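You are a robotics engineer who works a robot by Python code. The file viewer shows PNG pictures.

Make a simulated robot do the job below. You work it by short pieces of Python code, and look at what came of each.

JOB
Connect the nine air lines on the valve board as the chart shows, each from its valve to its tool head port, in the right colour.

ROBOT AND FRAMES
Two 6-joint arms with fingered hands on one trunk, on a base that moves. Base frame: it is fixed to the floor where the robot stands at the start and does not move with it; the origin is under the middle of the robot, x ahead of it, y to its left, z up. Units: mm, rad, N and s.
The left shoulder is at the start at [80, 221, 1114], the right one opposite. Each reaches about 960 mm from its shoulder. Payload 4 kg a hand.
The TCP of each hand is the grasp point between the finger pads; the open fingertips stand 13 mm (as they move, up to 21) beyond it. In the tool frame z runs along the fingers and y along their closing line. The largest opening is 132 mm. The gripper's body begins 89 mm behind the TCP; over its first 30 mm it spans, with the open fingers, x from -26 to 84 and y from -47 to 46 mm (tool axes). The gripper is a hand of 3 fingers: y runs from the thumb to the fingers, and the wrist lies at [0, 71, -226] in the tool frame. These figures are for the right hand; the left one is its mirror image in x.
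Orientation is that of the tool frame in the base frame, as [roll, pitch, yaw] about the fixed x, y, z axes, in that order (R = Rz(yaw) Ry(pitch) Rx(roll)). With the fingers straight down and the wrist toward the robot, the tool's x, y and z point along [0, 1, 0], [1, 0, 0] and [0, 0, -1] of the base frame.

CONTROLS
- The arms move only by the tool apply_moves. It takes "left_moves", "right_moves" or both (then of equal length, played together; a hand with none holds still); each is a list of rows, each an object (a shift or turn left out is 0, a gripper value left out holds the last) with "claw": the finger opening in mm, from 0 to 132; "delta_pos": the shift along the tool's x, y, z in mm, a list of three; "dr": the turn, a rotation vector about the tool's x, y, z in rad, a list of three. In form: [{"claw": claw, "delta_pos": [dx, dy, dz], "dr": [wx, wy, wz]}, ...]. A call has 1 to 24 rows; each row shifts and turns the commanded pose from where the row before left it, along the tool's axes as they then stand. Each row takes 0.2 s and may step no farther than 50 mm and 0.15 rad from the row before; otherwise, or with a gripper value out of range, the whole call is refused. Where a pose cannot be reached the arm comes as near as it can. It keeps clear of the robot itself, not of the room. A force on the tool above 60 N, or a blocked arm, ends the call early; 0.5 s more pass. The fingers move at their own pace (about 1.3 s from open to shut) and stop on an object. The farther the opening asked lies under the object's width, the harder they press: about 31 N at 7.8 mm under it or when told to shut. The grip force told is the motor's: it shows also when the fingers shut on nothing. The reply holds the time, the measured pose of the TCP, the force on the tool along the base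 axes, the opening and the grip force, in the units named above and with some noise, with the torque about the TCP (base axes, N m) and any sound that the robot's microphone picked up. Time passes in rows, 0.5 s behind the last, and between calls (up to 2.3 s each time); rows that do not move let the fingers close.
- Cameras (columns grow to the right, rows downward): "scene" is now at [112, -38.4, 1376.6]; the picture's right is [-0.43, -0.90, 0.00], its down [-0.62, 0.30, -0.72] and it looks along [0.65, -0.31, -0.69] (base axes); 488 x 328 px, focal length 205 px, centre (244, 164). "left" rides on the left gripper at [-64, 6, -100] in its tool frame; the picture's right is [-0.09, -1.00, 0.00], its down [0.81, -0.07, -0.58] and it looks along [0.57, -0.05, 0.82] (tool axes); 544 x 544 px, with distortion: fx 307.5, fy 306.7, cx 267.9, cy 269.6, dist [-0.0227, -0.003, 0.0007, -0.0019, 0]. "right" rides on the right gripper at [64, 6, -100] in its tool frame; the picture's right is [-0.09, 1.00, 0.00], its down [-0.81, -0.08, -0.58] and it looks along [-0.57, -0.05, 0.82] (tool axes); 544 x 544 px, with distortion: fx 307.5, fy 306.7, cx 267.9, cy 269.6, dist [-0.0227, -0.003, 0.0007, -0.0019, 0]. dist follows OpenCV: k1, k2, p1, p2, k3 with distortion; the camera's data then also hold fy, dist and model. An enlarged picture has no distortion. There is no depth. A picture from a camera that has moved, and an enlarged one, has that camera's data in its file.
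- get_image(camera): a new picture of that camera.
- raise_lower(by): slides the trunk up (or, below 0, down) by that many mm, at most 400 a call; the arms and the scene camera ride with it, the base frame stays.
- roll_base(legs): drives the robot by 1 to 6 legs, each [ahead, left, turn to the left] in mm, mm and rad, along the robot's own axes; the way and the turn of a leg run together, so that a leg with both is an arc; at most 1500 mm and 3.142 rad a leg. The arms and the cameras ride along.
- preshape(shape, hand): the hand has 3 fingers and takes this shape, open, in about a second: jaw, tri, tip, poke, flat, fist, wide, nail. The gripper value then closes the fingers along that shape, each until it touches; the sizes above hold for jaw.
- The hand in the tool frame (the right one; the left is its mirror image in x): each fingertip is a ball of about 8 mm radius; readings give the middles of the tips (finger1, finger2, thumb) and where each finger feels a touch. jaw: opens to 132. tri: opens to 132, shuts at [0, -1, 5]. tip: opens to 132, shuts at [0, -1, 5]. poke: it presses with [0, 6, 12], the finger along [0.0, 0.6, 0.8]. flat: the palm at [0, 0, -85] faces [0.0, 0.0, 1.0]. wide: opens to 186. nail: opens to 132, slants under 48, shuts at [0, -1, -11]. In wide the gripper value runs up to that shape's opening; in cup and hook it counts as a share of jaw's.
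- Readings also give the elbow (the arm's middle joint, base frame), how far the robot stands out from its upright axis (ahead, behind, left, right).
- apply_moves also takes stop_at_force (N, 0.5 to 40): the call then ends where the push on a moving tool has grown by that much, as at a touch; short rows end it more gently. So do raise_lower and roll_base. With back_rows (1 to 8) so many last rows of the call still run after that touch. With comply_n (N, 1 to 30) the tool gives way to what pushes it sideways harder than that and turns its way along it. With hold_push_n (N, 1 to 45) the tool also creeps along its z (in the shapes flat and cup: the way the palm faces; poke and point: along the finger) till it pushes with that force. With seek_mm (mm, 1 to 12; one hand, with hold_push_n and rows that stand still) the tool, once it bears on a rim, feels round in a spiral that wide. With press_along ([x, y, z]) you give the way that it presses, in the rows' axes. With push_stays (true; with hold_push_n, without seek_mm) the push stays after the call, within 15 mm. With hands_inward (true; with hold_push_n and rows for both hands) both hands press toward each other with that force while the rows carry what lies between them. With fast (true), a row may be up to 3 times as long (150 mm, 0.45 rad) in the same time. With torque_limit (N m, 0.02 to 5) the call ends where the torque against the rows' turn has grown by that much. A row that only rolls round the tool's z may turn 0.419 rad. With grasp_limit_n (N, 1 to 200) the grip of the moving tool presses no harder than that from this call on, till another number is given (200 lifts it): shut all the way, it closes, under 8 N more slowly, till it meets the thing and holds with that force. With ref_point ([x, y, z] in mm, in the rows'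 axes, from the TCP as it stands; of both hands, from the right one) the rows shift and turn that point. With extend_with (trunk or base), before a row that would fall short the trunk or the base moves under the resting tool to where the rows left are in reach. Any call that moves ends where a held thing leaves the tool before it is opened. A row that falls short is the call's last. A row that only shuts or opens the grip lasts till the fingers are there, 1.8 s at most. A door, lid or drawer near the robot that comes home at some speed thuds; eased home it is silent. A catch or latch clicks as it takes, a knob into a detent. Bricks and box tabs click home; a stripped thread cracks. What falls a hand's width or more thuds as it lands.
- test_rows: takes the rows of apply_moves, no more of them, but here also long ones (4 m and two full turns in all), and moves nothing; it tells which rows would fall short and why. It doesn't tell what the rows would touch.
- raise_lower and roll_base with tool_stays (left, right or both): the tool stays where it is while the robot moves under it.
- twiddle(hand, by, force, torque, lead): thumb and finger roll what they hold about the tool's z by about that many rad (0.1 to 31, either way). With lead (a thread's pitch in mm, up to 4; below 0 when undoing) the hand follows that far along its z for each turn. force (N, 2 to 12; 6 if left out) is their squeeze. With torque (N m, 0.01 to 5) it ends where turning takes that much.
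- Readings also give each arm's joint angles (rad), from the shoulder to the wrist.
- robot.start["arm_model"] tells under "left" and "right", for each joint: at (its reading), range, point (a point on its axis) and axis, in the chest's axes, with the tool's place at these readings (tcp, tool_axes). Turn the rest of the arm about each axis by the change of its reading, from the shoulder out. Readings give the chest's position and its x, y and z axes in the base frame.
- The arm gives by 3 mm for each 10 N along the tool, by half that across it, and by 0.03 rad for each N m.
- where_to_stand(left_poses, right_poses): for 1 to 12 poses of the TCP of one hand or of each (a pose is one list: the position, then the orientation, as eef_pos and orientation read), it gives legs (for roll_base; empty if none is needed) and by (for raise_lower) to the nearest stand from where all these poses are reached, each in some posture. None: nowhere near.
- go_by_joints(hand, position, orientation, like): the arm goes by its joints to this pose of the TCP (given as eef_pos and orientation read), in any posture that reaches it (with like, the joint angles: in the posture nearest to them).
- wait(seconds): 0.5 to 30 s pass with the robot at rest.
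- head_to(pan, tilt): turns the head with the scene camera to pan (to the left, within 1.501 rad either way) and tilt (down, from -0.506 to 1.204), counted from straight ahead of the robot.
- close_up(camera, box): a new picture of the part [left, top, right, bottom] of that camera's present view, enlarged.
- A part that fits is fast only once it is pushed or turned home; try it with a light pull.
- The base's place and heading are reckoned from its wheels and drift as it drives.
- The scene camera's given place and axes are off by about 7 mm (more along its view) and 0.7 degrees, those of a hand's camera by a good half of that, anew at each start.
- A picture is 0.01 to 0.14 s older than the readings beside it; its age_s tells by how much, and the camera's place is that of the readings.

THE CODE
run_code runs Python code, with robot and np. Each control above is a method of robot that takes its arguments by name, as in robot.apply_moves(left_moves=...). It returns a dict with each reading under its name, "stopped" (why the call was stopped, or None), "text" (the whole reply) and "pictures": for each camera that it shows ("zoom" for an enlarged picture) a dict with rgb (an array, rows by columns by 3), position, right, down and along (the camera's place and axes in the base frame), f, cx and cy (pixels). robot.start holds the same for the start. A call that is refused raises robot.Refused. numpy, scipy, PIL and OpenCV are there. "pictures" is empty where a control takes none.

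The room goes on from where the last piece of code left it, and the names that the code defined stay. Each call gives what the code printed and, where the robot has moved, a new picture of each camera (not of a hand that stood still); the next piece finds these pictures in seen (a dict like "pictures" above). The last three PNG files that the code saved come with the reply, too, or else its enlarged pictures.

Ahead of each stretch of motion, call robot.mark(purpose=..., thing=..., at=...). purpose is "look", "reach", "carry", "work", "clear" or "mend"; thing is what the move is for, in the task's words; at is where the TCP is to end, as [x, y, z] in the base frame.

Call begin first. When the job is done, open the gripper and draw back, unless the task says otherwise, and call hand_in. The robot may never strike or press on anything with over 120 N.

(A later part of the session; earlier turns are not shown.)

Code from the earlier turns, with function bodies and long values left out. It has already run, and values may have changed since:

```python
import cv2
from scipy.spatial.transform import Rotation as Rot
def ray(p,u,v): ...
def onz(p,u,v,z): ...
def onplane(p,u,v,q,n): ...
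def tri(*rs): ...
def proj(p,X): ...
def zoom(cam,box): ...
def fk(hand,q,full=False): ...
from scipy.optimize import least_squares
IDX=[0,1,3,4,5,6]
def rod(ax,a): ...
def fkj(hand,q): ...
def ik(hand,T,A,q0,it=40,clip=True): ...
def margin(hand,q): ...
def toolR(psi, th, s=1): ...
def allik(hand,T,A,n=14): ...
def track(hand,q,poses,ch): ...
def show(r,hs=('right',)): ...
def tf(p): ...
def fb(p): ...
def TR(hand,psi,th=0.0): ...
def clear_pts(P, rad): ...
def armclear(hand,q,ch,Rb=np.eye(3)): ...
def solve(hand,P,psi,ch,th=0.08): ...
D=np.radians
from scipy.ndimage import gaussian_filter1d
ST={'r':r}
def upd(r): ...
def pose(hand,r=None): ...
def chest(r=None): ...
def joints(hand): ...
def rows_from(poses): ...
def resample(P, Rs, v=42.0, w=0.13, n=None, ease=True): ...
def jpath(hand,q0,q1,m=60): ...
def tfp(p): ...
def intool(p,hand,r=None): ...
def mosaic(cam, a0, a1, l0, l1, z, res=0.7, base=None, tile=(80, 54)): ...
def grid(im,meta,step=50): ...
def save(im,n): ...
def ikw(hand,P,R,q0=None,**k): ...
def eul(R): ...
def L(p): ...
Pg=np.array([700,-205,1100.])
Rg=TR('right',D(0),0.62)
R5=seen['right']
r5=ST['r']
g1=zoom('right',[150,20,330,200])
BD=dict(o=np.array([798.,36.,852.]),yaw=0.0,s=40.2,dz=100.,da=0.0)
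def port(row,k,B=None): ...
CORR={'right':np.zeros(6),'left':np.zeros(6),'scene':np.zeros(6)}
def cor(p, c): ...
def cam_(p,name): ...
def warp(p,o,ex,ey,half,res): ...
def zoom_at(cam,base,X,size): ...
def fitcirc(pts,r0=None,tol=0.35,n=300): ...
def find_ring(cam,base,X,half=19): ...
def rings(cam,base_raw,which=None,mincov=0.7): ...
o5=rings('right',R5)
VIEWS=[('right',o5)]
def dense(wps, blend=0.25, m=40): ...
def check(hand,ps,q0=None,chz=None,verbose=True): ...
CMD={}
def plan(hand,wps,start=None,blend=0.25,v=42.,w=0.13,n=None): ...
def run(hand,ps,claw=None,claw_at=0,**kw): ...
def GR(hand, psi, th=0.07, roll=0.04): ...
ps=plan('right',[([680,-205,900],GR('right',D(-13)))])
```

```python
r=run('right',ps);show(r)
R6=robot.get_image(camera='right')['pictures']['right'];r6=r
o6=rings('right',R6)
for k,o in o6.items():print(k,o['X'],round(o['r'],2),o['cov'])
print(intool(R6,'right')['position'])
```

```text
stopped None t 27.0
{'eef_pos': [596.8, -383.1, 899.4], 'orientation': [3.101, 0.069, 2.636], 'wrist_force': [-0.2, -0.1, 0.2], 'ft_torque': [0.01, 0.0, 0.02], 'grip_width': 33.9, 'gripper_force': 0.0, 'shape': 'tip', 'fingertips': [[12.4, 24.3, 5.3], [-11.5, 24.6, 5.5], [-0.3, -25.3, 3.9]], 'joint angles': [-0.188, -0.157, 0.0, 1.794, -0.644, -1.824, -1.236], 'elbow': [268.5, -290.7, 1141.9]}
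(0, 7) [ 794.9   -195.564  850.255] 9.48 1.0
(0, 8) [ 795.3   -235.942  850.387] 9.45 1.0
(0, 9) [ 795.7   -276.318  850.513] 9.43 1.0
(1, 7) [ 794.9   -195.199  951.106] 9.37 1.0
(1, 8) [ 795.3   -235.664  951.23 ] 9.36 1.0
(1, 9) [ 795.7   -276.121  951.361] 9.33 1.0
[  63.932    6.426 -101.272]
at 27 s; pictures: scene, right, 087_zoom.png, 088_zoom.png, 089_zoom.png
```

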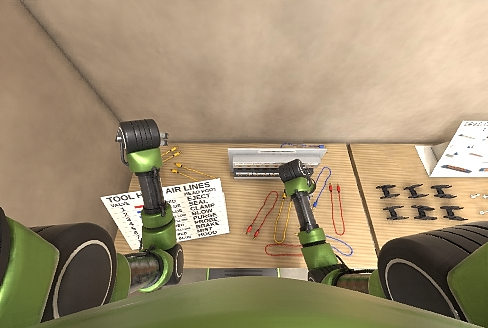

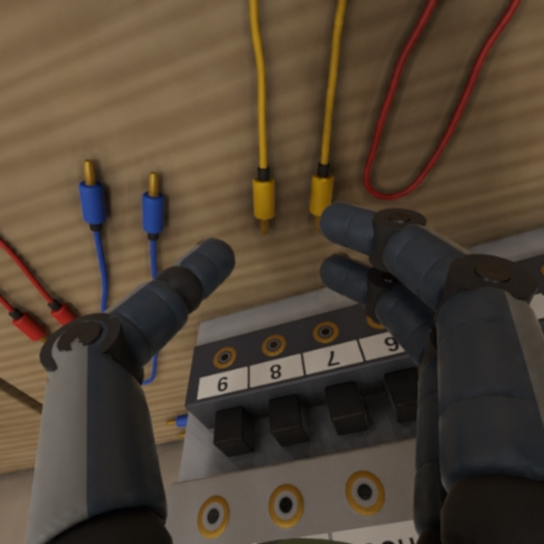

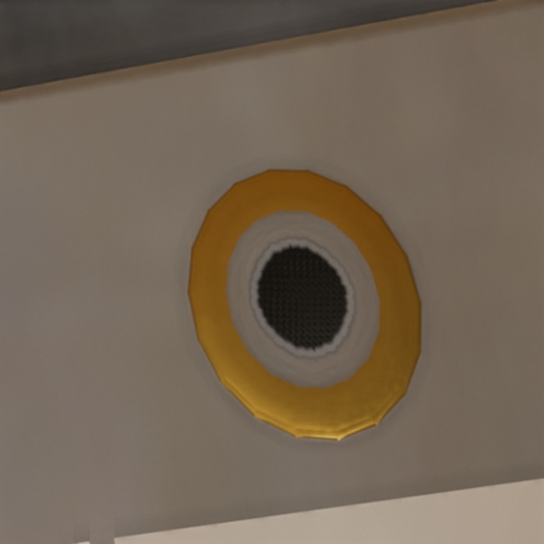

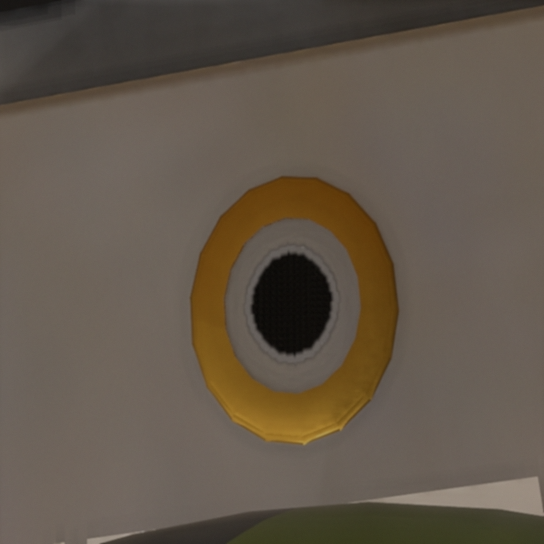

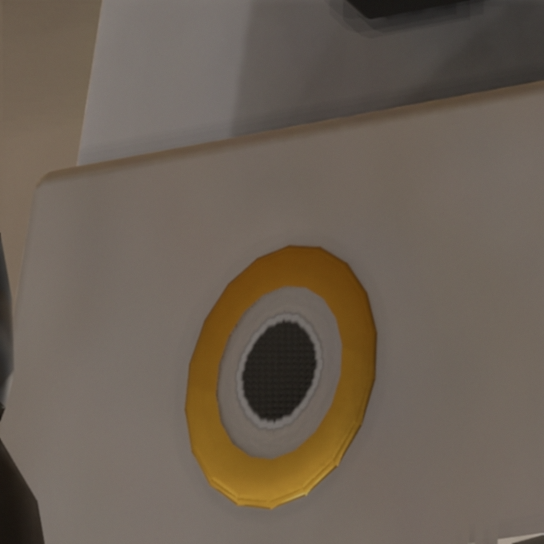

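```python
VIEWS.append(('right',o6))
def tipfit(cam,uv,dirdeg,size=90):
    zr=zoom(cam,[uv[0]-size/2,uv[1]-size/2,uv[0]+size/2,uv[1]+size/2]);im=zr['rgb']
    f=cv2.GaussianBlur(im,(0,0),1.5).astype(float);s=(f[...,2]-f[...,0])/(f[...,2]+f[...,0]+10)
    c=np.array([272.,272.]);pts=[]
    from scipy.ndimage import map_coordinates
    for it in range(2):
        pts=[]
        for a in np.radians(dirdeg+np.arange(-75,76,3)):
            rr=np.arange(60,210,0.5);x=c[0]+rr*np.cos(a);y=c[1]+rr*np.sin(a)
            v=map_coordinates(s,[y,x],order=1,mode='nearest');g=-np.gradient(gaussian_filter1d(v,3));i=g.argmax();pts.append((x[i],y[i]))
        pts=np.array(pts);o=fitcirc(pts,(90,170),tol=2.0);c=o[0]
    out=im.copy();cv2.circle(out,tuple(int(x) for x in c),int(o[1]),(0,255,0),1)
    for p_ in pts:cv2.circle(out,tuple(int(x) for x in p_),1,(255,0,0),-1)
    return dict(uv=c,r=o[1],raw={k:v for k,v in tfp(zr).items() if k!='rgb'},im=out,pts=pts[np.abs(np.linalg.norm(pts-c,axis=1)-o[1])<2.5])
TP=[tipfit('right',(340,222),195),tipfit('right',(338,272),200),tipfit('right',(213,259),-40)]
save(np.concatenate([t['im'] for t in TP],1),'tips.png')
for t in TP:print(t['uv'],t['r'],len(t['pts']))
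```

```text
[269.639 278.106] 125.25364092700204 39
[268.821 275.081] 111.40233237959937 43
[263.328 286.098] 138.7272535856247 36
at 27 s; pictures: tips.png
```

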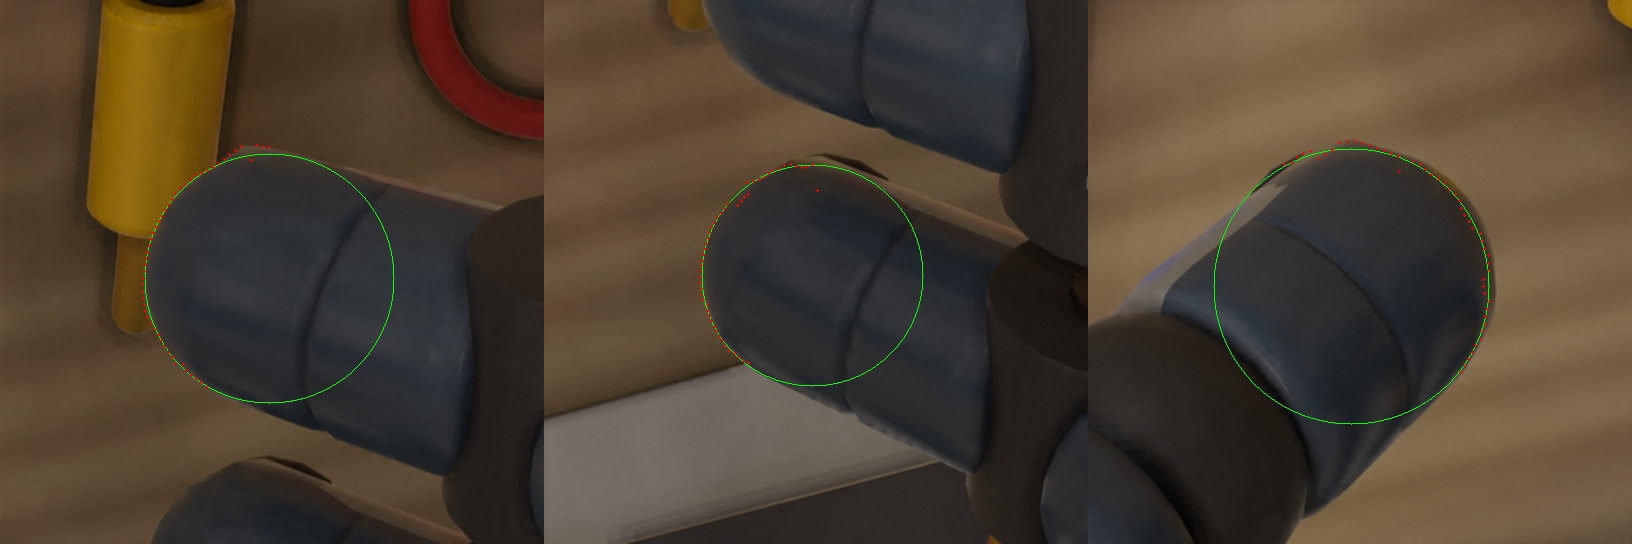

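```python
def camM(p): 
    M=np.array([p['right'],p['down'],p['along']]).T;u,_,vt=np.linalg.svd(M);return u@vt
ms=[camM(intool(p,'right',rr_)) for p,rr_ in((R5,r5),(R6,r6),(robot.start['pictures']['right'],robot.start))]
MNT={'right':(np.array([64.,6,-100]),Rot.from_matrix(ms).mean().as_matrix())}
MNT['left']=(np.array([-64.,6,-100]),camM(intool(robot.start['pictures']['left'],'left',robot.start)))
print(MNT, intool(robot.start['pictures']['right'],'right',robot.start)['position'],intool(robot.start['pictures']['left'],'left',robot.start)['position'])
def toolpose(hand,rawT):
    # tool pose (table frame) from a picture's given camera pose (already in table frame)
    A=camM(rawT)@MNT[hand][1].T;return rawT['position']-A@MNT[hand][0],A
print(toolpose('right',tfp(R6)),pose('right'),CMD['right'])
TIPS={'right':[(t,c_) for t,c_ in zip(TP,([12,24.9,5.2],[-12,24.9,5.2],[0,-25.9,4.0]))]}
def bundle(hand,views,free_cam=True,s_free=False,c0=None):
    def unpack(x):
        B=dict(o=x[6:9],yaw=x[9],dz=x[10],da=x[11],s=x[12]);return x[:6],B
    def res(x):
        c,B=unpack(x);out=[]
        for hn,ov in views:
            for (row,k),o in ov.items():
                p=cor(o['raw'],c);X=port(row,k,B);d=np.linalg.norm(X-p['position'])
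                out+=list((proj(p,X)[0]-o['uv'])/p['f']*d/0.3)
        for t,c_ in TIPS.get(hand,[]):
            T,A=toolpose(hand,t['raw']);p=cor(t['raw'],c);X=T+A@np.array(c_);d=np.linalg.norm(X-p['position'])
            out+=list((proj(p,X)[0]-t['uv'])/p['f']*d/0.35)
        out+=list(c[:3]/0.007)+list(c[3:]/3.5)+[(B['s']-40)/(1 if s_free else 0.01),B['da']/2]
        return np.array(out)
    x0=np.r_[CORR[hand],BD['o'],BD['yaw'],BD['dz'],BD['da'],BD['s']]
    so=least_squares(res,x0,x_scale=[.01]*3+[1]*6+[.01,1,1,.1],loss='soft_l1')
    c,B=unpack(so.x);sd=np.sqrt(np.diag(np.linalg.inv(so.jac.T@so.jac)))
    print('cam',np.round(c,4),'board',B,'\n sd',sd,'rms',np.sqrt(np.mean(so.fun**2)).round(2))
    return c,B,so
c,B,so=bundle('right',VIEWS,s_free=True);print(so.fun[-14:])
c,B,so=bundle('right',VIEWS);print(so.fun)
```

```text
{'right': (array([  64.,    6., -100.]), array([[-0.092, -0.815, -0.572],
       [ 0.996, -0.076, -0.053],
       [-0.   , -0.575,  0.818]])), 'left': (array([ -64.,    6., -100.]), array([[-0.093,  0.815,  0.573],
       [-0.996, -0.076, -0.053],
       [ 0.   , -0.575,  0.818]]))} [ 64.305   5.793 -98.715] [-62.256   6.192 -98.934]
(array([ 678.778, -204.915,  900.615]), array([[-0.972,  0.223,  0.075],
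       [ 0.225,  0.974,  0.023],
       [-0.068,  0.039, -0.997]])) (array([ 678.817, -205.289,  899.4  ]), array([[-0.972,  0.224,  0.076],
       [ 0.226,  0.974,  0.024],
       [-0.069,  0.04 , -0.997]])) (array([ 680., -205.,  900.]), array([[-0.972,  0.222,  0.077],
       [ 0.224,  0.974,  0.023],
       [-0.07 ,  0.04 , -0.997]]))
cam [ 0.004  0.001  0.002 -3.528 -1.195  0.032] board {'o': array([787.635,  40.03 , 851.08 ]), 'yaw': np.float64(0.007943030958614943), 'dz': np.float64(99.30491077770317), 'da': np.float64(-0.16903270510432045), 's': np.float64(39.68961810165274)} 
 sd [0.003 0.003 0.001 0.472 0.374 0.933 1.305 0.893 1.477 0.004 0.56  0.499 0.14 ] rms 0.33
[-0.209 -0.869 -0.196  1.484  0.323 -0.247  0.591  0.175  0.346 -1.008 -0.341  0.009 -0.31  -0.085]
cam [ 0.006  0.002  0.001 -3.357 -0.998  1.794] board {'o': array([789.829,  41.883, 848.175]), 'yaw': np.float64(0.009470356338446586), 'dz': np.float64(100.19648892651294), 'da': np.float64(-0.11800293873132556), 's': np.float64(39.998600256490555)} 
 sd [0.003 0.003 0.001 0.515 0.408 0.595 0.895 0.38  0.787 0.004 0.412 0.56  0.01 ] rms 0.49
[ 0.319 -0.063  0.149  0.097  0.026 -0.017 -0.124 -0.07  -0.148  0.023  0.481  0.069  0.237  0.201 -0.1    0.194 -0.234  0.212 -0.489  0.266 -0.728
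  0.066 -0.016  0.046  0.226 -0.027  0.414 -0.068 -0.17  -0.3   -0.012 -0.204  0.014 -0.128  0.435 -1.474  0.34   1.795 -1.22  -0.348  0.88   0.226
  0.164 -0.959 -0.285  0.513 -0.14  -0.059]
at 27 s; pictures: none, as the robot has not moved
```

```python
CORR['right']=c.copy();BD.update(B)
pz=zoom('right',[219,152,309,242]);pz2=zoom('right',[60,145,180,265])
pzc=cam_(pz,'right')
print(pz['rgb'].shape)
```

```text
(544, 544, 3)
at 27 s; pictures: 094_zoom.png, 095_zoom.png
```

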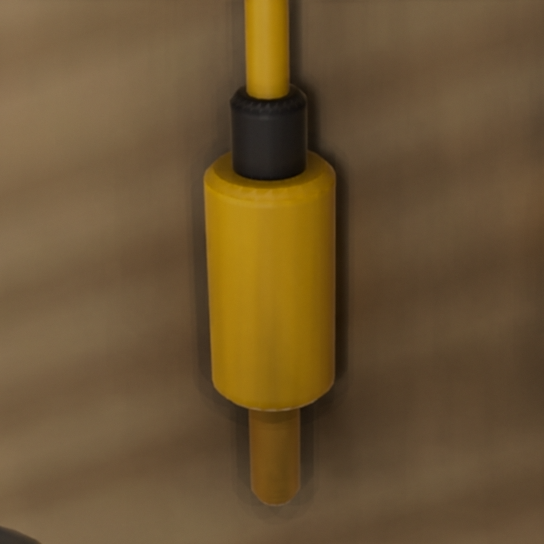

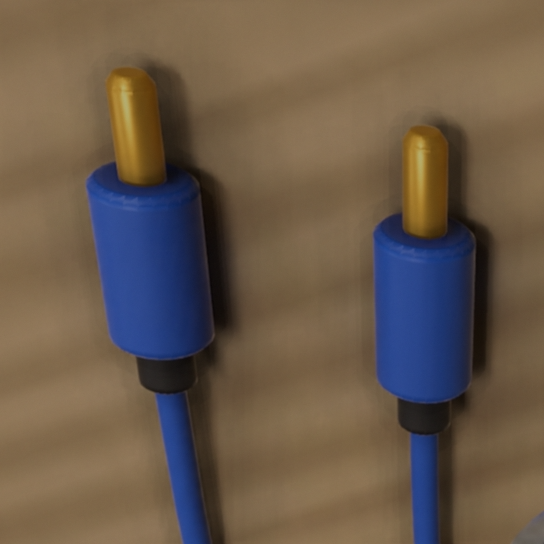

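```python
from scipy.ndimage import map_coordinates
from scipy.spatial import ConvexHull
DIM=dict(rb=7.8,Lb=26.,rp=3.0,Lp=16.,rk=4.4,Lk=9.)
def prof(Dm):
    rb,Lb,rp,Lp,rk,Lk=[Dm[k] for k in('rb','Lb','rp','Lp','rk','Lk')]
    def cyl(s0,s1,r_,f0,f1):
        t=np.linspace(0,np.pi/2,4)
        return [(s0+f0-f0*np.cos(x),r_-f0+f0*np.sin(x)) for x in t]+[(s1-f1+f1*np.sin(x),r_-f1+f1*np.cos(x)) for x in t]
    return dict(body=cyl(-Lb/2,Lb/2,rb,1.0,1.0),pin=cyl(Lb/2,Lb/2+Lp,rp,0.01,2.2),black=cyl(-Lb/2-Lk,-Lb/2,rk,1.0,0.01),cord=cyl(-Lb/2-Lk-25,-Lb/2-Lk,3.2,0.01,0.01))
PH=np.linspace(0,2*np.pi,48,endpoint=False)
def plugpts(c,d,Dm):
    e1=np.cross(d,[0.1,0.05,1.]);e1/=np.linalg.norm(e1);e2=np.cross(d,e1);ring=np.cos(PH)[:,None]*e1+np.sin(PH)[:,None]*e2
    return {k:np.concatenate([c+s*d+r_*ring for s,r_ in v]) for k,v in prof(Dm).items()}
def dirv(psi,el=0.): return np.array([np.cos(psi)*np.cos(el),np.sin(psi)*np.cos(el),np.sin(el)])
def scores(im,col):
    f=cv2.GaussianBlur(im,(0,0),1.0).astype(float);R_,G_,B_=f[...,0],f[...,1],f[...,2];s=R_+G_+B_+12
    body={'blue':np.clip(((B_-R_)/s-0.13)/0.2,-0.3,1),'red':np.clip(((R_-G_)/s-0.17)/0.22,-0.2,1),'yellow':np.clip(((G_-B_)/s-0.16)/0.16,-0.2,1)}[col]
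    pin=np.clip(((R_-B_)/s-0.26)/0.16,-0.2,1)
    black=np.clip((110-np.maximum(np.maximum(R_,G_),B_)*1.6)/50,0,1)*np.clip((0.2-np.abs(R_-B_)/s)/0.1,0,1)
    return dict(body=body,pin=pin,black=black)
def edges(p,c,d,Dm,sc,rng_px,parts,occl=None):
    X=plugpts(c,d,Dm);hull={}
    for k,v in X.items():
        q=proj(p,v);hull[k]=q[ConvexHull(q).vertices]
    out=[];H,W=p['rgb'].shape[:2]
    for k in parts:
        hq=hull[k];seg=np.roll(hq,-1,0)-hq;ln=np.linalg.norm(seg,axis=1);cs=np.r_[0,np.cumsum(ln)]
        for t in np.arange(0,cs[-1],5.):
            i=np.searchsorted(cs,t,'right')-1;pt_=hq[i]+seg[i]*(t-cs[i])/ln[i];n=np.array([seg[i][1],-seg[i][0]])/ln[i]
            if not(4<pt_[0]<W-4 and 4<pt_[1]<H-4):continue
            if any(cv2.pointPolygonTest(hull[j].astype(np.float32),tuple(map(float,pt_)),True)>-4 for j in hull if j!=k):continue
            if occl is not None and occl[int(pt_[1]),int(pt_[0])]:continue
            tt=np.arange(-rng_px-4,rng_px+4.1,0.5);v=map_coordinates(sc[k],[pt_[1]+tt*n[1],pt_[0]+tt*n[0]],order=1,mode='nearest')
            g=-(v[10:]-v[:-10]);j=g.argmax()
            if g[j]<0.4 or j==0 or j==len(g)-1:continue
            w_=g[max(0,j-5):j+6]-0.6*g[j];w_=np.maximum(w_,0);jj=(np.arange(max(0,j-5),max(0,j-5)+len(w_))*w_).sum()/w_.sum()
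            out.append((k,pt_+n*(tt[0]+0.5*(jj+5)),n))
    return out,hull
def fitplug(ps_,col,x0,mk,prior=None,parts=('body','pin'),rngs=(30,14,7,4),occl=None):
    # ps_: corrected pictures; mk(x)->(c,d,Dm)
    scs=[scores(p['rgb'],col) for p in ps_];x=np.array(x0,float)
    for rg_ in rngs:
        E=[edges(p,*mk(x),sc,rg_,parts,occl[i] if occl else None)[0] for i,(p,sc) in enumerate(zip(ps_,scs))]
        EE=[{k:(np.array([e[1] for e in e_ if e[0]==k]),np.array([e[2] for e in e_ if e[0]==k])) for k in parts if any(e[0]==k for e in e_)} for e_ in E]
        def res(x):
            X=plugpts(*mk(x));o=[]
            for p,ee in zip(ps_,EE):
                for k,(pt_,n) in ee.items():o.append((n@proj(p,X[k]).T).max(1)-(n*pt_).sum(1))
            if prior:o.append(prior(x))
            return np.concatenate(o)
        so=least_squares(res,x,loss='cauchy',f_scale=max(1.0,rg_/5),x_scale='jac',max_nfev=40);x=so.x
    ims=[]
    for p,sc,e_ in zip(ps_,scs,E):
        im=p['rgb'].copy();_,hull=edges(p,*mk(x),sc,1,())
        for k in('body','pin','black'):cv2.polylines(im,[np.round(hull[k]*8).astype(np.int32)],True,(0,255,0),1,cv2.LINE_AA,3)
        for e in e_:cv2.circle(im,tuple(int(round(v)) for v in e[1]),1,(255,0,255),-1)
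        ims.append(im)
    return x,dict(n=sum(map(len,E)),med=round(float(np.median(np.abs(so.fun))),2),ims=ims)
KS=('rb','Lb','rp','Lp','rk','Lk')
pzc2=cam_(pz2,'right');ims=[]
for ZC in (818.,):
  for p,col,uv,psi in((pzc,'yellow',(270,280),D(-13)),(pzc2,'blue',(150,262),D(152)),(pzc2,'blue',(424,310),D(152))):
    c0=onz(p,*uv,ZC)
    x,inf=fitplug([p],col,np.r_[c0[:2],psi,[DIM[k] for k in KS]],lambda x:(np.array([x[0],x[1],ZC]),dirv(x[2]),dict(zip(KS,x[3:]))),parts=('body','pin','black'))
    print(ZC,x,np.degrees(x[2]),inf['n'],inf['med'],'dist',np.linalg.norm(c0-p['position']));ims+=inf['ims']
save(np.concatenate(ims,1),'fit.png')
# table height from two hand views of the red plug pins
print(tri(ray(cam_(R5,'right'),52,28),ray(cam_(R6,'right'),78,324)),tri(ray(cam_(R5,'right'),100,101),ray(cam_(R6,'right'),146,381)))
```

```text
818.0 [ 690.62  -210.499   -0.359    5.531   25.263    4.5      0.827    2.74   -18.063] -20.596597072311113 38 0.88 dist 194.71799617017604
818.0 [ 657.207 -308.887    2.585    5.699   22.229    2.663   14.289    3.488    1.977] 148.11314737734068 74 0.31 dist 218.15503480415884
Traceback (most recent call last):
  File "code30", line 65, in <module>
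    x,inf=fitplug([p],col,np.r_[c0[:2],psi,[DIM[k] for k in KS]],lambda x:(np.array([x[0],x[1],ZC]),dirv(x[2]),dict(zip(KS,x[3:]))),parts=('body','pin','black'))
          ~~~~~~~^^^^^^^^^^^^^^^^^^^^^^^^^^^^^^^^^^^^^^^^^^^^^^^^^^^^^^^^^^^^^^^^^^^^^^^^^^^^^^^^^^^^^^^^^^^^^^^^^^^^^^^^^^^^^^^^^^^^^^^^^^^^^^^^^^^^^^^^^^^^^^^^
  File "code30", line 44, in fitplug
    E=[edges(p,*mk(x),sc,rg_,parts,occl[i] if occl else None)[0] for i,(p,sc) in enumerate(zip(ps_,scs))]
       ~~~~~^^^^^^^^^^^^^^^^^^^^^^^^^^^^^^^^^^^^^^^^^^^^^^^^^
  File "code30", line 25, in edges
    q=proj(p,v);hull[k]=q[ConvexHull(q).vertices]
                          ~~~~~~~~~~^^^
scipy.spatial._qhull.QhullError: QH6421 qhull internal error (qh_maxsimplex): qh.MAXwidth required for qh_maxsimplex.  Used to estimate determinate

While executing:  | qhull i Qt
Options selected for Qhull 2020.2.r 2020/08/31:
  run-id 1135024429  incidence  Qtriangulate  _pre-merge  _zero-centrum
  _max-width  0  Error-roundoff 1.7e-12  _one-merge 8.7e-12
  _near-inside 4.3e-11  Visible-distance 3.5e-12  U-max-coplanar 3.5e-12
  Width-outside 6.9e-12  _wide-facet 2.1e-11  _maxoutside 1e-11

A Qhull internal error has occurred.  Please send the input and output to
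qhull_bug@qhull.org. If you can duplicate the error with logging ('T4z'), please
include the log file.
at 27 s; pictures: none, as the robot has not moved
```

```python
print(tri(ray(cam_(R5,'right'),52,28),ray(cam_(R6,'right'),78,324)),tri(ray(cam_(R5,'right'),100,101),ray(cam_(R6,'right'),146,381)))
for ZC in (810,818.):
  for nm,pts in dict(bw=[(207,290),(334,290)],pw=[(250,450),(299,450)],kw=[(231,140),(306,140)],cw=[(246,50),(289,50)],bl=[(205,180),(212,380)],pl=[(274,380),(274,500)],kl=[(270,108),(270,180)]).items():
    a,b=[onz(pzc,*q,ZC) for q in pts];print(ZC,nm,round(np.linalg.norm(a-b),2),end='; ')
  print()
sc=scores(pz['rgb'],'yellow');sc2=scores(pz2['rgb'],'blue')
save(np.clip(np.concatenate([np.stack([s_['body'],s_['pin'],s_['black']],2) for s_ in(sc,sc2)],1)*255,0,255).astype(np.uint8),'sc.png')
```

```text
(array([ 772.59 , -420.065,  790.634]), [6.2, 6.2]) (array([ 874.162, -419.661,  787.824]), [3.4, 3.4])
810 bw 13.73; 810 pw 5.63; 810 kw 7.69; 810 cw 4.27; 810 bl 23.18; 810 pl 15.69; 810 kl 7.58; 
818.0 bw 13.14; 818.0 pw 5.38; 818.0 kw 7.35; 818.0 cw 4.09; 818.0 bl 22.17; 818.0 pl 15.0; 818.0 kl 7.25;
at 27 s; pictures: sc.png
```

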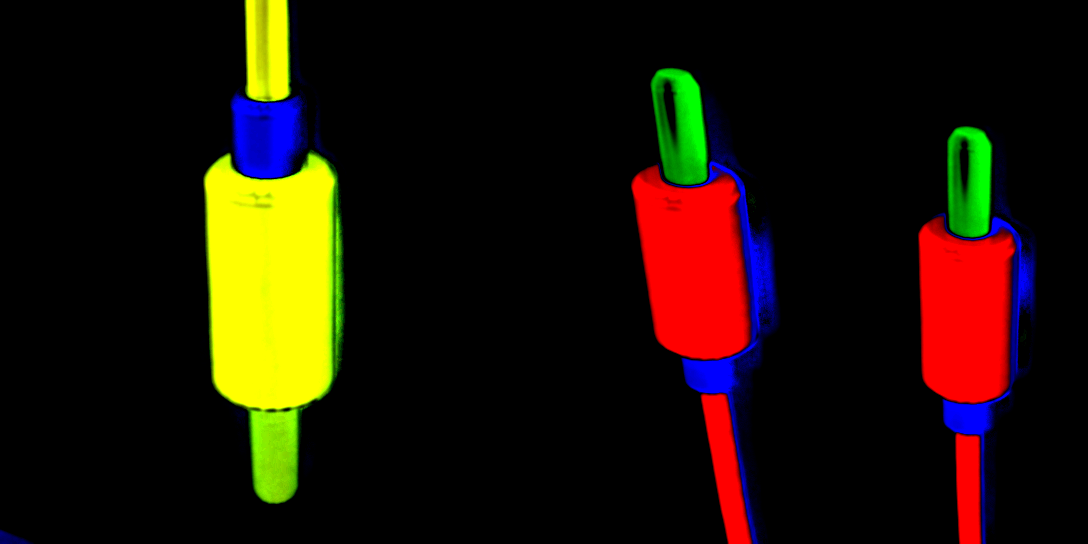

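```python
def az(p,u,v):
    o,d=ray(p,u,v);o=o.copy();d=d.copy();o[1]=0;d[1]=0;return o,d/np.linalg.norm(d)
g1c=cam_(g1,'right');g4=zoom('right',[180,270,330,420]);g4c=cam_(g4,'right')
n_=np.array([np.cos(BD['yaw']),np.sin(BD['yaw']),0])
print('foot corner R5 on face plane',onplane(g1c,44,55,BD['o'],n_),onplane(g1c,35,104,BD['o'],n_),'upper block',onplane(g1c,14,335,BD['o'],n_),onplane(g1c,3,484,BD['o'],n_))
```

```text
foot corner R5 on face plane [ 793.116 -305.266  806.224] [ 793.131 -306.824  830.28 ] upper block [ 793.129 -306.56   929.426] [ 793.12  -305.686  982.421]
at 27 s; pictures: 096_zoom.png
```

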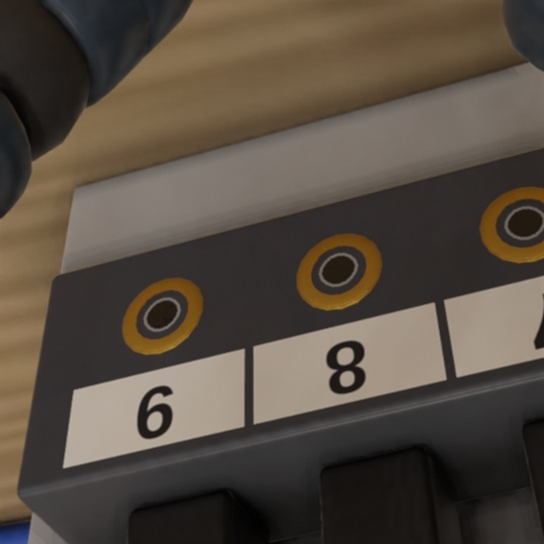

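```python
print(onplane(g4c,76,187,BD['o'],n_),tri(ray(g4c,76,187),ray(g1c,44,55)))
DIM=dict(rb=7.0,Lb=24.,rp=2.85,Lp=16.,rk=3.9,Lk=8.)
ims=[]
for ZC in (808.,):
  for p,col,uv,psi in((pzc,'yellow',(270,280),D(-13)),(pzc2,'blue',(150,262),D(148)),(pzc2,'blue',(424,310),D(150))):
    c0=onz(p,*uv,ZC);d0=np.array([DIM[k] for k in KS])
    x,inf=fitplug([p],col,np.r_[c0[:2],psi,d0],lambda x:(np.array([x[0],x[1],ZC]),dirv(x[2]),dict(zip(KS,x[3:]))),prior=lambda x:(x[3:]-d0)*1.0,parts=('body','pin','black'),rngs=(16,10,6,4))
    print(ZC,x,np.degrees(x[2]),inf['n'],inf['med'],'dist',np.linalg.norm(c0-p['position']));ims+=inf['ims']
save(np.concatenate(ims,1),'fit.png')
```

```text
[ 793.113 -304.875  802.66 ] (array([ 798.556, -308.15 ,  797.069]), [0.1, 0.1])
808.0 [ 695.041 -211.705   -0.302    6.65    25.191    2.697   15.156    3.384    7.993] -17.303278865791476 169 0.43 dist 205.77997074812816
808.0 [ 660.803 -316.267    2.582    6.318   25.237    2.813   15.272    3.111    7.992] 147.95172462529627 135 0.56 dist 230.5484729892294
808.0 [ 680.253 -284.166    2.582    6.277   25.133    2.827   15.273    3.085    7.999] 147.91375016622482 122 0.39 dist 220.04800444817698
at 27 s; pictures: fit.png
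```

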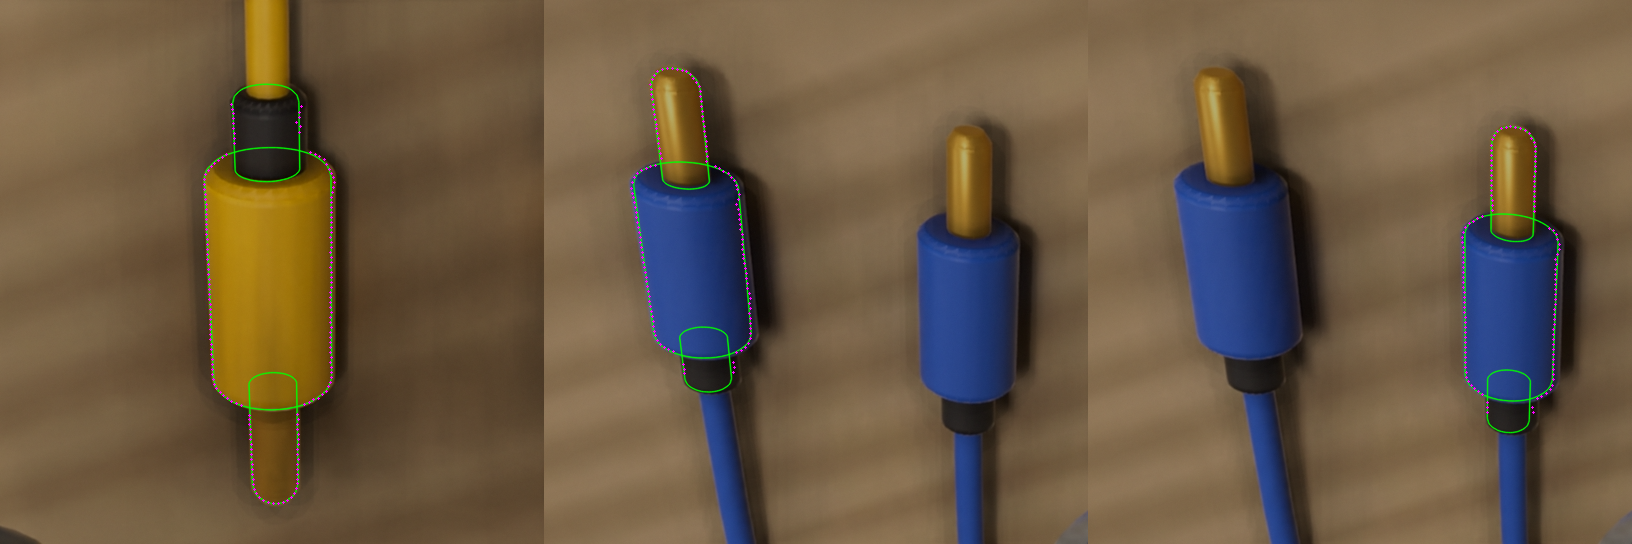

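```python
DIM=dict(rb=6.9,Lb=25.8,rp=2.9,Lp=15.7,rk=3.9,Lk=8.)
ZT=797.
def plug_on_table(hand,col,guess,psi,zc=None,show_=True,rngs=(30,16,8,4)):
    zc=zc or ZT+7
    base=cam_(robot.get_image(camera=hand)['pictures'][hand],hand)
    X=np.array([guess[0],guess[1],zc]);dd=np.linalg.norm(X-base['position'])
    p=cam_(zoom_at(hand,base,X,max(90,75*307/dd)),hand)
    # coarse: nearest blob of that colour
    m=(scores(p['rgb'],col)['body']>0.6).astype(np.uint8);k=int(5.0*p['f']/dd)|1
    kk=int(8.5*p['f']/dd)|1
    m=cv2.morphologyEx(m,cv2.MORPH_OPEN,cv2.getStructuringElement(cv2.MORPH_ELLIPSE,(kk,kk)))
    n,lab,st,ce=cv2.connectedComponentsWithStats(m);u=proj(p,X)[0]
    if n>1:
        i=1+np.argmin(np.linalg.norm(ce[1:]-u,axis=1));X=onz(p,*ce[i],zc)
    x,inf=fitplug([p],col,[X[0],X[1],psi],lambda x:(np.array([x[0],x[1],zc]),dirv(x[2]),DIM),rngs=rngs)
    if show_: save(inf['ims'][0],'plug.png')
    print('plug',x[:2],round(np.degrees(x[2]),1),inf['n'],inf['med'])
    return np.array([x[0],x[1],zc]),x[2]
def grasp_pose(hand,c,psi,o=7.5,th=0.07,roll=0.02,side=0.):
    R=GR(hand,psi,th,roll);p=c-dirv(psi)*o-R@np.array([0,-0.3+side,5.]);p[2]=ZT+13.85
    return p,R
c1,psi1=plug_on_table('right','yellow',(696,-212),D(-17))
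pg,Rg=grasp_pose('right',c1,psi1,side=0.5);print(pg)
ps=plan('right',[(pg+[0,0,40],Rg),(pg+[0,0,11],Rg)],v=30);check('right',ps)
r=run('right',ps,claw=24);show(r)
R7=robot.get_image(camera='right')['pictures']['right'];print(toolpose('right',tfp(R7))[0],pose('right')[0],CMD['right'][0])
o7=rings('right',R7)
for k,o in o7.items():print(k,o['X'],port(*k),round(o['r'],2),o['cov'])
c1,psi1=plug_on_table('right','yellow',c1,psi1)
```

```text
plug [ 696.565 -212.098] -17.0 128 0.88
[ 688.971 -210.089  810.85 ]
rows 5 margin 0.19 err 0.0 {'wall': 271, 'board': 57, 'chart': 203, 'table': 131} maxstep 0.09 end [-0.17 -0.08  1.48 -0.63 -1.67 -1.05]
stopped None t 29.4
{'eef_pos': [605.0, -391.8, 821.8], 'orientation': [3.12, 0.066, 2.572], 'wrist_force': [-0.3, -0.4, -0.2], 'ft_torque': [0.01, -0.05, -0.03], 'grip_width': 22.5, 'gripper_force': 0.0, 'shape': 'tip', 'fingertips': [[12.4, 18.8, 5.4], [-11.8, 19.4, 4.7], [0.1, -20.3, 3.9]], 'joint angles': [-0.173, -0.08, 0.0, 1.484, -0.625, -1.674, -1.059], 'elbow': [297.0, -293.3, 1143.7]}
[ 689.043 -211.129  820.772] [ 689.084 -211.415  821.8  ] [ 688.971 -210.089  821.85 ]
(0, 7) [ 792.101 -198.486  847.077] [ 792.101 -198.098  848.175] 9.39 1.0
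(0, 8) [ 792.48  -238.566  847.107] [ 792.48  -238.094  848.175] 9.37 1.0
(0, 9) [ 792.859 -278.649  847.108] [ 792.859 -278.091  848.175] 9.35 1.0
plug [ 695.882 -212.347] -17.0 112 1.97
at 29 s; pictures: scene, right, plug.png
```

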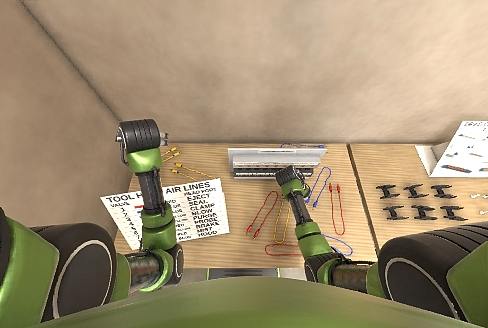

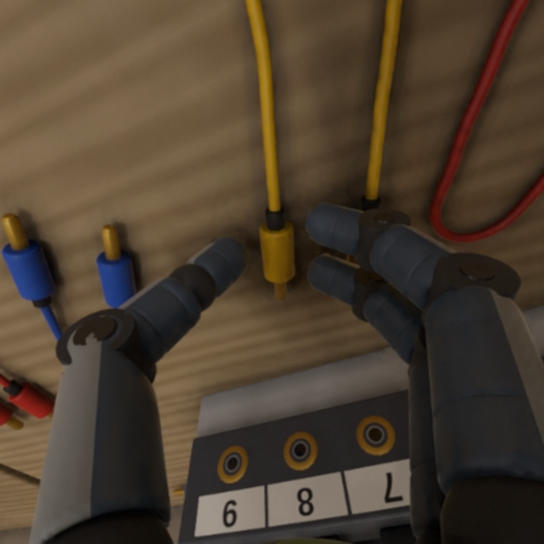

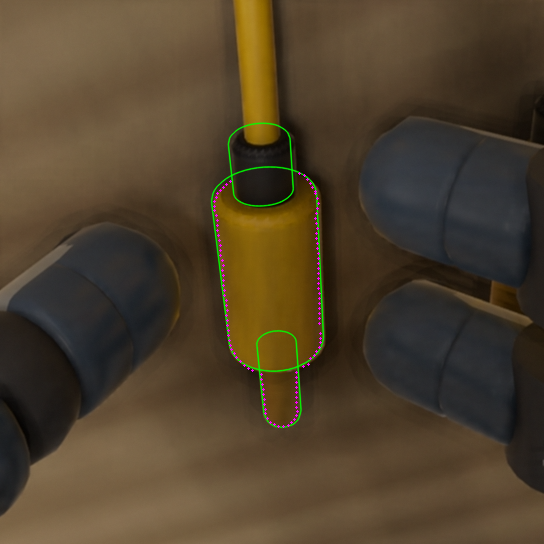

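```python
VIEWS.append(('right',o7))
c,B,so=bundle('right',VIEWS,s_free=True)
c,B,so=bundle('right',VIEWS);CORR['right']=c.copy();BD.update(B)
base=cam_(R7,'right');pz3=zoom_at('right',base,c1,150)
P2=[cam_(pz,'right'),cam_(pz3,'right')];d0=np.array([DIM[k] for k in KS])
x,inf=fitplug(P2,'yellow',np.r_[c1,psi1,d0],lambda x:(x[:3],dirv(x[3]),dict(zip(KS,x[4:]))),prior=lambda x:(x[4:]-d0)*0.3,parts=('body','pin'),rngs=(16,10,6,4))
print(x,inf['n'],inf['med']);save(np.concatenate(inf['ims'],1),'fit.png')
```

```text
cam [ 0.01  -0.001  0.001 -2.918 -0.687  2.868] board {'o': array([790.837,  42.448, 845.853]), 'yaw': np.float64(0.008530928951199763), 'dz': np.float64(100.97675567906846), 'da': np.float64(0.072432155592713), 's': np.float64(40.11797250964782)} 
 sd [0.003 0.003 0.002 0.589 0.414 1.165 1.404 0.98  1.375 0.004 0.304 0.553 0.139] rms 0.81
cam [ 0.01  -0.001  0.001 -3.095 -0.738  2.054] board {'o': array([789.946,  41.711, 846.819]), 'yaw': np.float64(0.008163026140470639), 'dz': np.float64(100.90410831952431), 'da': np.float64(-0.1270068064304162), 's': np.float64(40.00059029294349)} 
 sd [0.003 0.003 0.001 0.519 0.402 0.602 0.936 0.406 0.732 0.004 0.306 0.48  0.01 ] rms 0.82
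[ 696.476 -212.249  803.695   -0.301    6.8     25.703    2.754   15.374    3.9      8.   ] 261 0.57
at 29 s; pictures: fit.png
```

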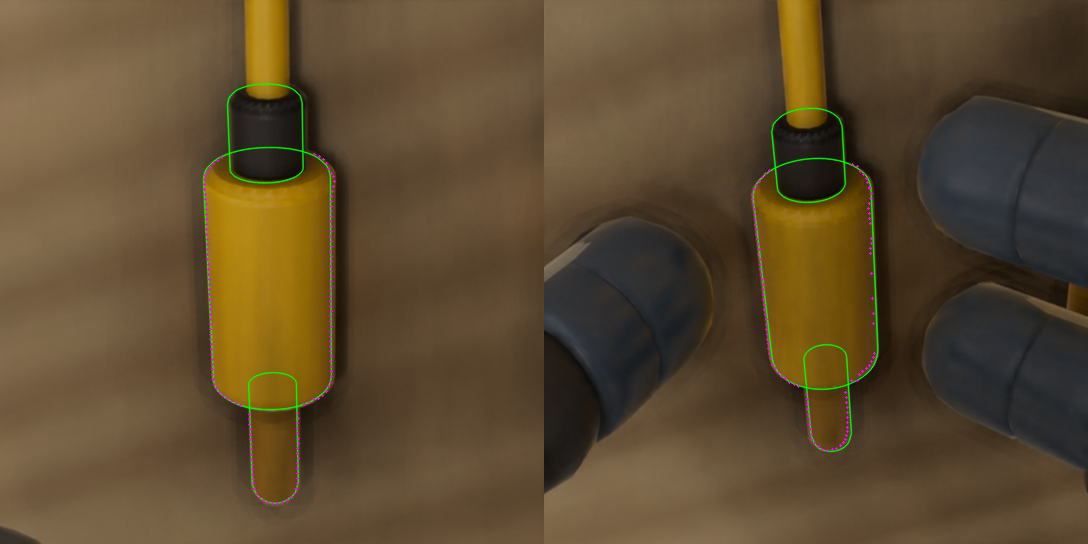

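```python
def shift_rows(hand,steps):
    R=(CMD.get(hand) or pose(hand))[1]
    return [{'delta_pos':[float(x) for x in R.T@np.array(s,float)]} for s in steps]
def tp(hand):
    p=robot.get_image(camera=hand)['pictures'][hand];return toolpose(hand,tfp(p))
c1=x[:3].copy();psi1=x[3]
pg,Rg=grasp_pose('right',c1,psi1,side=0.3);T,A=tp('right');dxy=(pg-T)*[1,1,0];print(dxy)
steps=[dxy*0.6+[0,0,-4],dxy*0.4+[0,0,-3],[0,0,-1.5]]+[[0,0,-1]]*6
r=upd(robot.apply_moves(right_moves=shift_rows('right',steps),stop_at_force=2.0));CMD.pop('right',None)
print(r['text']);print(tp('right')[0])
```

```text
[-0.093  1.115 -0.   ]
clock: 30.7
left_eef_pos: [840.7, 102.9, 1168.1]
left_orientation: [3.14, -0.549, -0.359]
left_wrist_force: [0.5, -0.3, -0.1]
left_ft_torque: [0.03, -0.02, -0.01]
left_grip_width: 33.3
left_gripper_force: 0.0
left_shape: jaw
left_fingertips: [[-11.9, 25.4, 4.7], [11.6, 24.9, 5.2], [-0.5, -26.2, 3.7]]
left_joint angles: [0.096, -0.017, 0.0, 2.381, -0.599, -1.679, -1.831]
left_elbow: [439.5, 129.1, 1144.1]
right_eef_pos: [607.0, -389.2, 816.0]
right_orientation: [3.12, 0.066, 2.572]
right_wrist_force: [0.0, -0.5, 1.3]
right_ft_torque: [-0.01, 0.03, 0.0]
right_grip_width: 23.4
right_gripper_force: 0.0
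right_shape: tip
right_fingertips: [[12.4, 18.8, 5.4], [-11.8, 19.4, 4.7], [0.7, -22.1, 4.1]]
right_joint angles: [-0.176, -0.073, 0.0, 1.461, -0.623, -1.663, -1.045]
right_elbow: [300.9, -294.6, 1144.9]
right joints allow a turn about the tool's z of: [4.363, -1.745]
trunk travel left (down, up): [-773.0, 67.0]
robot x, y, heading: [272.8, -59.3, -0.273]
stands out: [526.0, 290.0, 379.0, 304.0]
chest position: [276.5, -58.4, 1520.6]
chest axes: [[0.9624, -0.2715, -0.0018], [0.2715, 0.9624, -0.0001], [0.0018, -0.0004, 1.0]]
head pan, tilt: [0.0, 1.08]
stopped in row 4 (right hand): the force on the tool changed by as much as was asked; the commanded pose now lies on the row's line, as far along as the tool got
[ 690.22  -209.691  815.42 ]
at 31 s; pictures: scene, right
```

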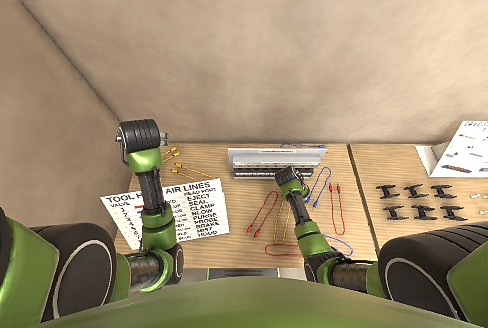

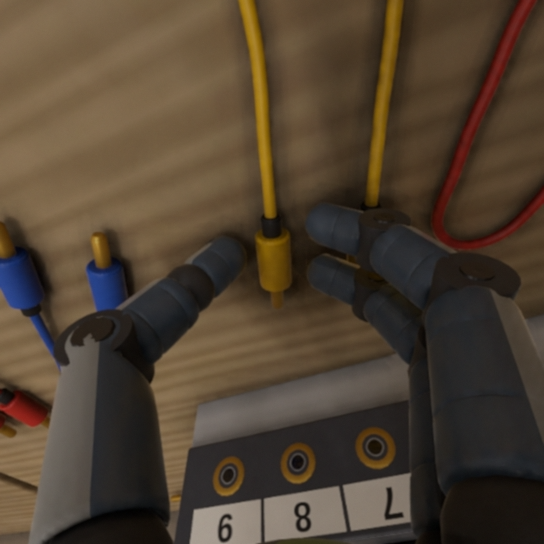

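```python
steps=[[-0.7,0,-1.5]]+[[0,0,-1]]*6
r=upd(robot.apply_moves(right_moves=shift_rows('right',steps),stop_at_force=3.5))
show(r);print(tp('right')[0]);print([l for l in r['text'].split('\n') if 'touch' in l or 'feel' in l])
```

```text
stopped stopped in row 3 (right hand): the force on the tool changed by as much as was asked; the commanded pose now lies on the row's line, as far along as the tool got t 31.9
{'eef_pos': [604.9, -390.3, 815.3], 'orientation': [3.12, 0.066, 2.572], 'wrist_force': [0.1, 0.4, -0.7], 'ft_torque': [-0.01, -0.01, -0.01], 'grip_width': 24.0, 'gripper_force': 0.1, 'shape': 'tip', 'fingertips': [[12.4, 18.8, 5.4], [-11.8, 19.4, 4.7], [0.1, -20.2, 3.9]], 'joint angles': [-0.176, -0.077, 0.0, 1.461, -0.623, -1.662, -1.045], 'elbow': [299.9, -293.8, 1143.8]}
[ 689.413 -209.41   814.967]
[]
at 32 s; pictures: scene
```

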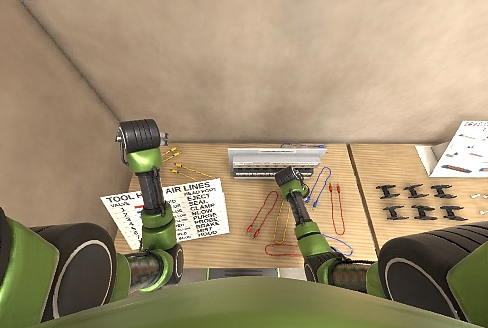

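```python
R8=robot.get_image(camera='right')['pictures']['right']
o8=rings('right',R8);VIEWS.append(('right',o8))
keep=TIPS['right'];TIPS['right']=[]
c,B,so=bundle('right',VIEWS);print(so.fun.round(1))
TIPS['right']=keep
for t,c_ in keep:
    T,A=toolpose('right',t['raw']);p=cor(t['raw'],np.zeros(6))
    ds=np.array([ray(p,*q)[1] for q in t['pts']]);n=np.linalg.lstsq(ds,np.ones(len(ds)),rcond=None)[0];ca=1/np.linalg.norm(n);n*=ca
    print('dir in tool',A.T@n,'ang r',np.sqrt(1-ca*ca),'dist for r=8',8/np.sqrt(1-ca*ca),'nominal',np.linalg.norm(np.array(c_)-[64,6,-100]))
pz4=zoom('right',[190,170,410,390])
```

```text
cam [ 0.013 -0.001  0.002 -1.536 -2.962  3.711] board {'o': array([790.141,  43.401, 843.786]), 'yaw': np.float64(0.0064490039808003915), 'dz': np.float64(100.58250476129675), 'da': np.float64(0.39703290355812915), 's': np.float64(40.00044275283955)} 
 sd [0.004 0.003 0.002 3.67  1.734 1.155 1.08  3.768 2.106 0.004 0.244 0.492 0.01 ] rms 0.72
[-0.4 -0.1 -0.2  0.1  0.  -0.1  0.2 -0.2  0.4 -0.1  0.2 -0.   0.1  0.1 -0.   0.1 -0.   0.1 -0.1  0.2 -0.3  0.  -0.5 -0.2  0.  -0.3  0.5 -0.4 -0.4
 -0.3 -0.1 -0.1 -0.1  0.1  1.8  1.7  1.4  1.8  1.   2.1 -0.4 -0.9 -0.7 -0.7 -1.1 -0.5  1.9 -0.2  0.3 -0.4 -0.8  1.1  0.   0.2]
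dir in tool [-0.451  0.186  0.873] ang r 0.06485645040539564 dist for r=8 123.34933456880105 nominal 118.86231530640819
dir in tool [-0.586  0.169  0.793] ang r 0.059049376431656704 dist for r=8 135.4798387965898 nominal 131.14972359864126
dir in tool [-0.524 -0.229  0.82 ] ang r 0.07289714974018949 dist for r=8 109.7436597797384 nominal 126.21255880458173
at 32 s; pictures: 120_zoom.png, 121_zoom.png, 122_zoom.png
```

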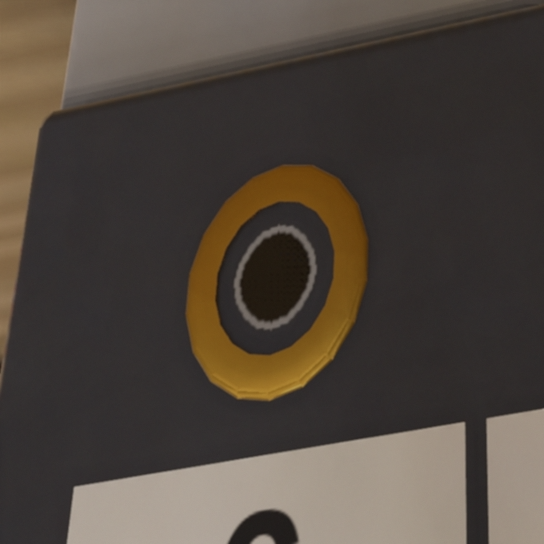

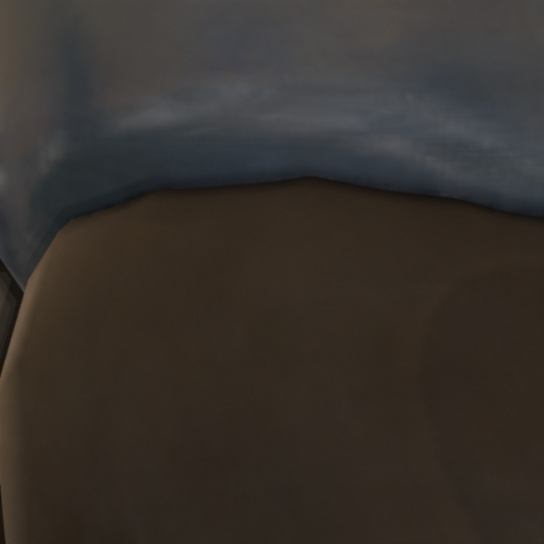

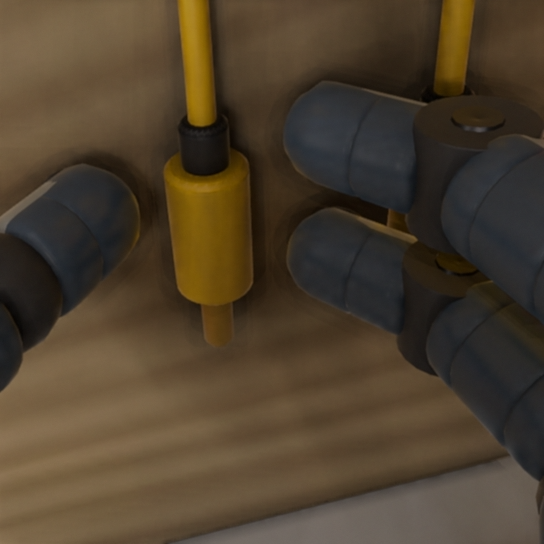

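```python
c,B,so=bundle('right',[VIEWS[0],VIEWS[1],VIEWS[3]]);CORR['right']=c.copy();BD.update(B)
def tool_cam(hand,raw):
    rt=tfp(raw);T,A=toolpose(hand,rt);p=cor(rt,CORR[hand]);q=dict(p);q['position']=A.T@(p['position']-T)
    for k in('right','down','along'):q[k]=A.T@p[k]
    return q,T,A
q,T,A=tool_cam('right',pz4)
X1=np.array([1.,0,0])
for n,uv,x in [('f1 tip',(333,130),12),('f1 j2 cap',(478,119),21.5),('f1 j2 rim L',(415,125),21),('f1 j2 rim R',(541,122),21),('f2 tip',(333,252),-12),('f2 j2 cap',(458,260),-2.5),('th tip',(88,215),0)]:
    print(n,onplane(q,*uv,[x,0,0],X1))
pc=cam_(pz4,'right')
for zc in (803,808):
    print(zc,'neighbour black',A.T@(onz(pc,447,105,zc)-T),'own black',A.T@(onz(pc,203,135,zc)-T))
P2=[cam_(pz,'right'),pc];d0=np.array([DIM[k] for k in KS])
x,inf=fitplug(P2,'yellow',np.r_[c1,psi1,d0],lambda x:(x[:3],dirv(x[3]),dict(zip(KS,x[4:]))),prior=lambda x:(x[4:]-d0)*0.3,parts=('body','pin'),rngs=(16,10,6,4))
print(x,A.T@(x[:3]-T))
```

```text
cam [ 0.006  0.002  0.001 -3.402 -1.033  1.857] board {'o': array([789.89 ,  41.894, 847.643]), 'yaw': np.float64(0.010114512049268477), 'dz': np.float64(100.58012955272865), 'da': np.float64(-0.32198465383257135), 's': np.float64(39.99981004647105)} 
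 sd [0.002 0.003 0.001 0.454 0.348 0.557 0.876 0.355 0.675 0.003 0.224 0.394 0.01 ] rms 0.51
f1 tip [12.    19.553  5.75 ]
f1 j2 cap [ 21.5    34.081 -13.474]
f1 j2 rim L [ 21.     26.678 -12.675]
f1 j2 rim R [ 21.     41.282 -14.686]
f2 tip [-12.     20.175   7.461]
f2 j2 cap [-2.5   35.261 -9.993]
th tip [  0.    -20.18    6.395]
803 neighbour black [11.525 38.426 12.035] own black [10.253 -0.305 11.321]
808 neighbour black [14.016 36.728  6.826] own black [12.804 -0.168  6.146]
[ 697.028 -212.207  803.56    -0.301    6.783   25.719    2.738   15.478    3.9      8.   ] [-7.34  -0.713 11.898]
at 32 s; pictures: none, as the robot has not moved
```

```python
r=upd(robot.apply_moves(right_moves=[{}]*5,hold_push_n=4))
print('\n'.join(l for l in r['text'].split('\n') if not l.startswith('left')));print(tp('right')[0])
pz5=zoom('right',[190,170,410,390])
```

```text
clock: 33.1
right_eef_pos: [604.5, -390.7, 814.8]
right_orientation: [3.124, 0.065, 2.57]
right_wrist_force: [-1.1, -0.2, 3.6]
right_mean force: [-0.34, -0.93, 3.36]
right_ft_torque: [-0.07, 0.04, 0.02]
right_grip_width: 24.0
right_gripper_force: 0.1
right_shape: tip
right_fingertips: [[12.4, 18.8, 5.4], [-11.8, 19.4, 4.7], [0.1, -20.2, 3.9]]
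right_touch: [-, -, [5.6, -23.3, 13.8]]
right_joint angles: [-0.178, -0.075, 0.0, 1.457, -0.625, -1.662, -1.042]
right_elbow: [300.2, -294.4, 1145.3]
right joints allow a turn about the tool's z of: [4.363, -1.745]
trunk travel left (down, up): [-773.0, 67.0]
robot x, y, heading: [272.8, -59.3, -0.273]
stands out: [526.0, 290.0, 379.0, 304.0]
chest position: [275.8, -58.1, 1520.7]
chest axes: [[0.9624, -0.2716, -0.0013], [0.2716, 0.9624, -0.0001], [0.0013, -0.0002, 1.0]]
head pan, tilt: [0.0, 1.08]
[ 688.514 -211.117  814.814]
at 33 s; pictures: scene, 125_zoom.png
```

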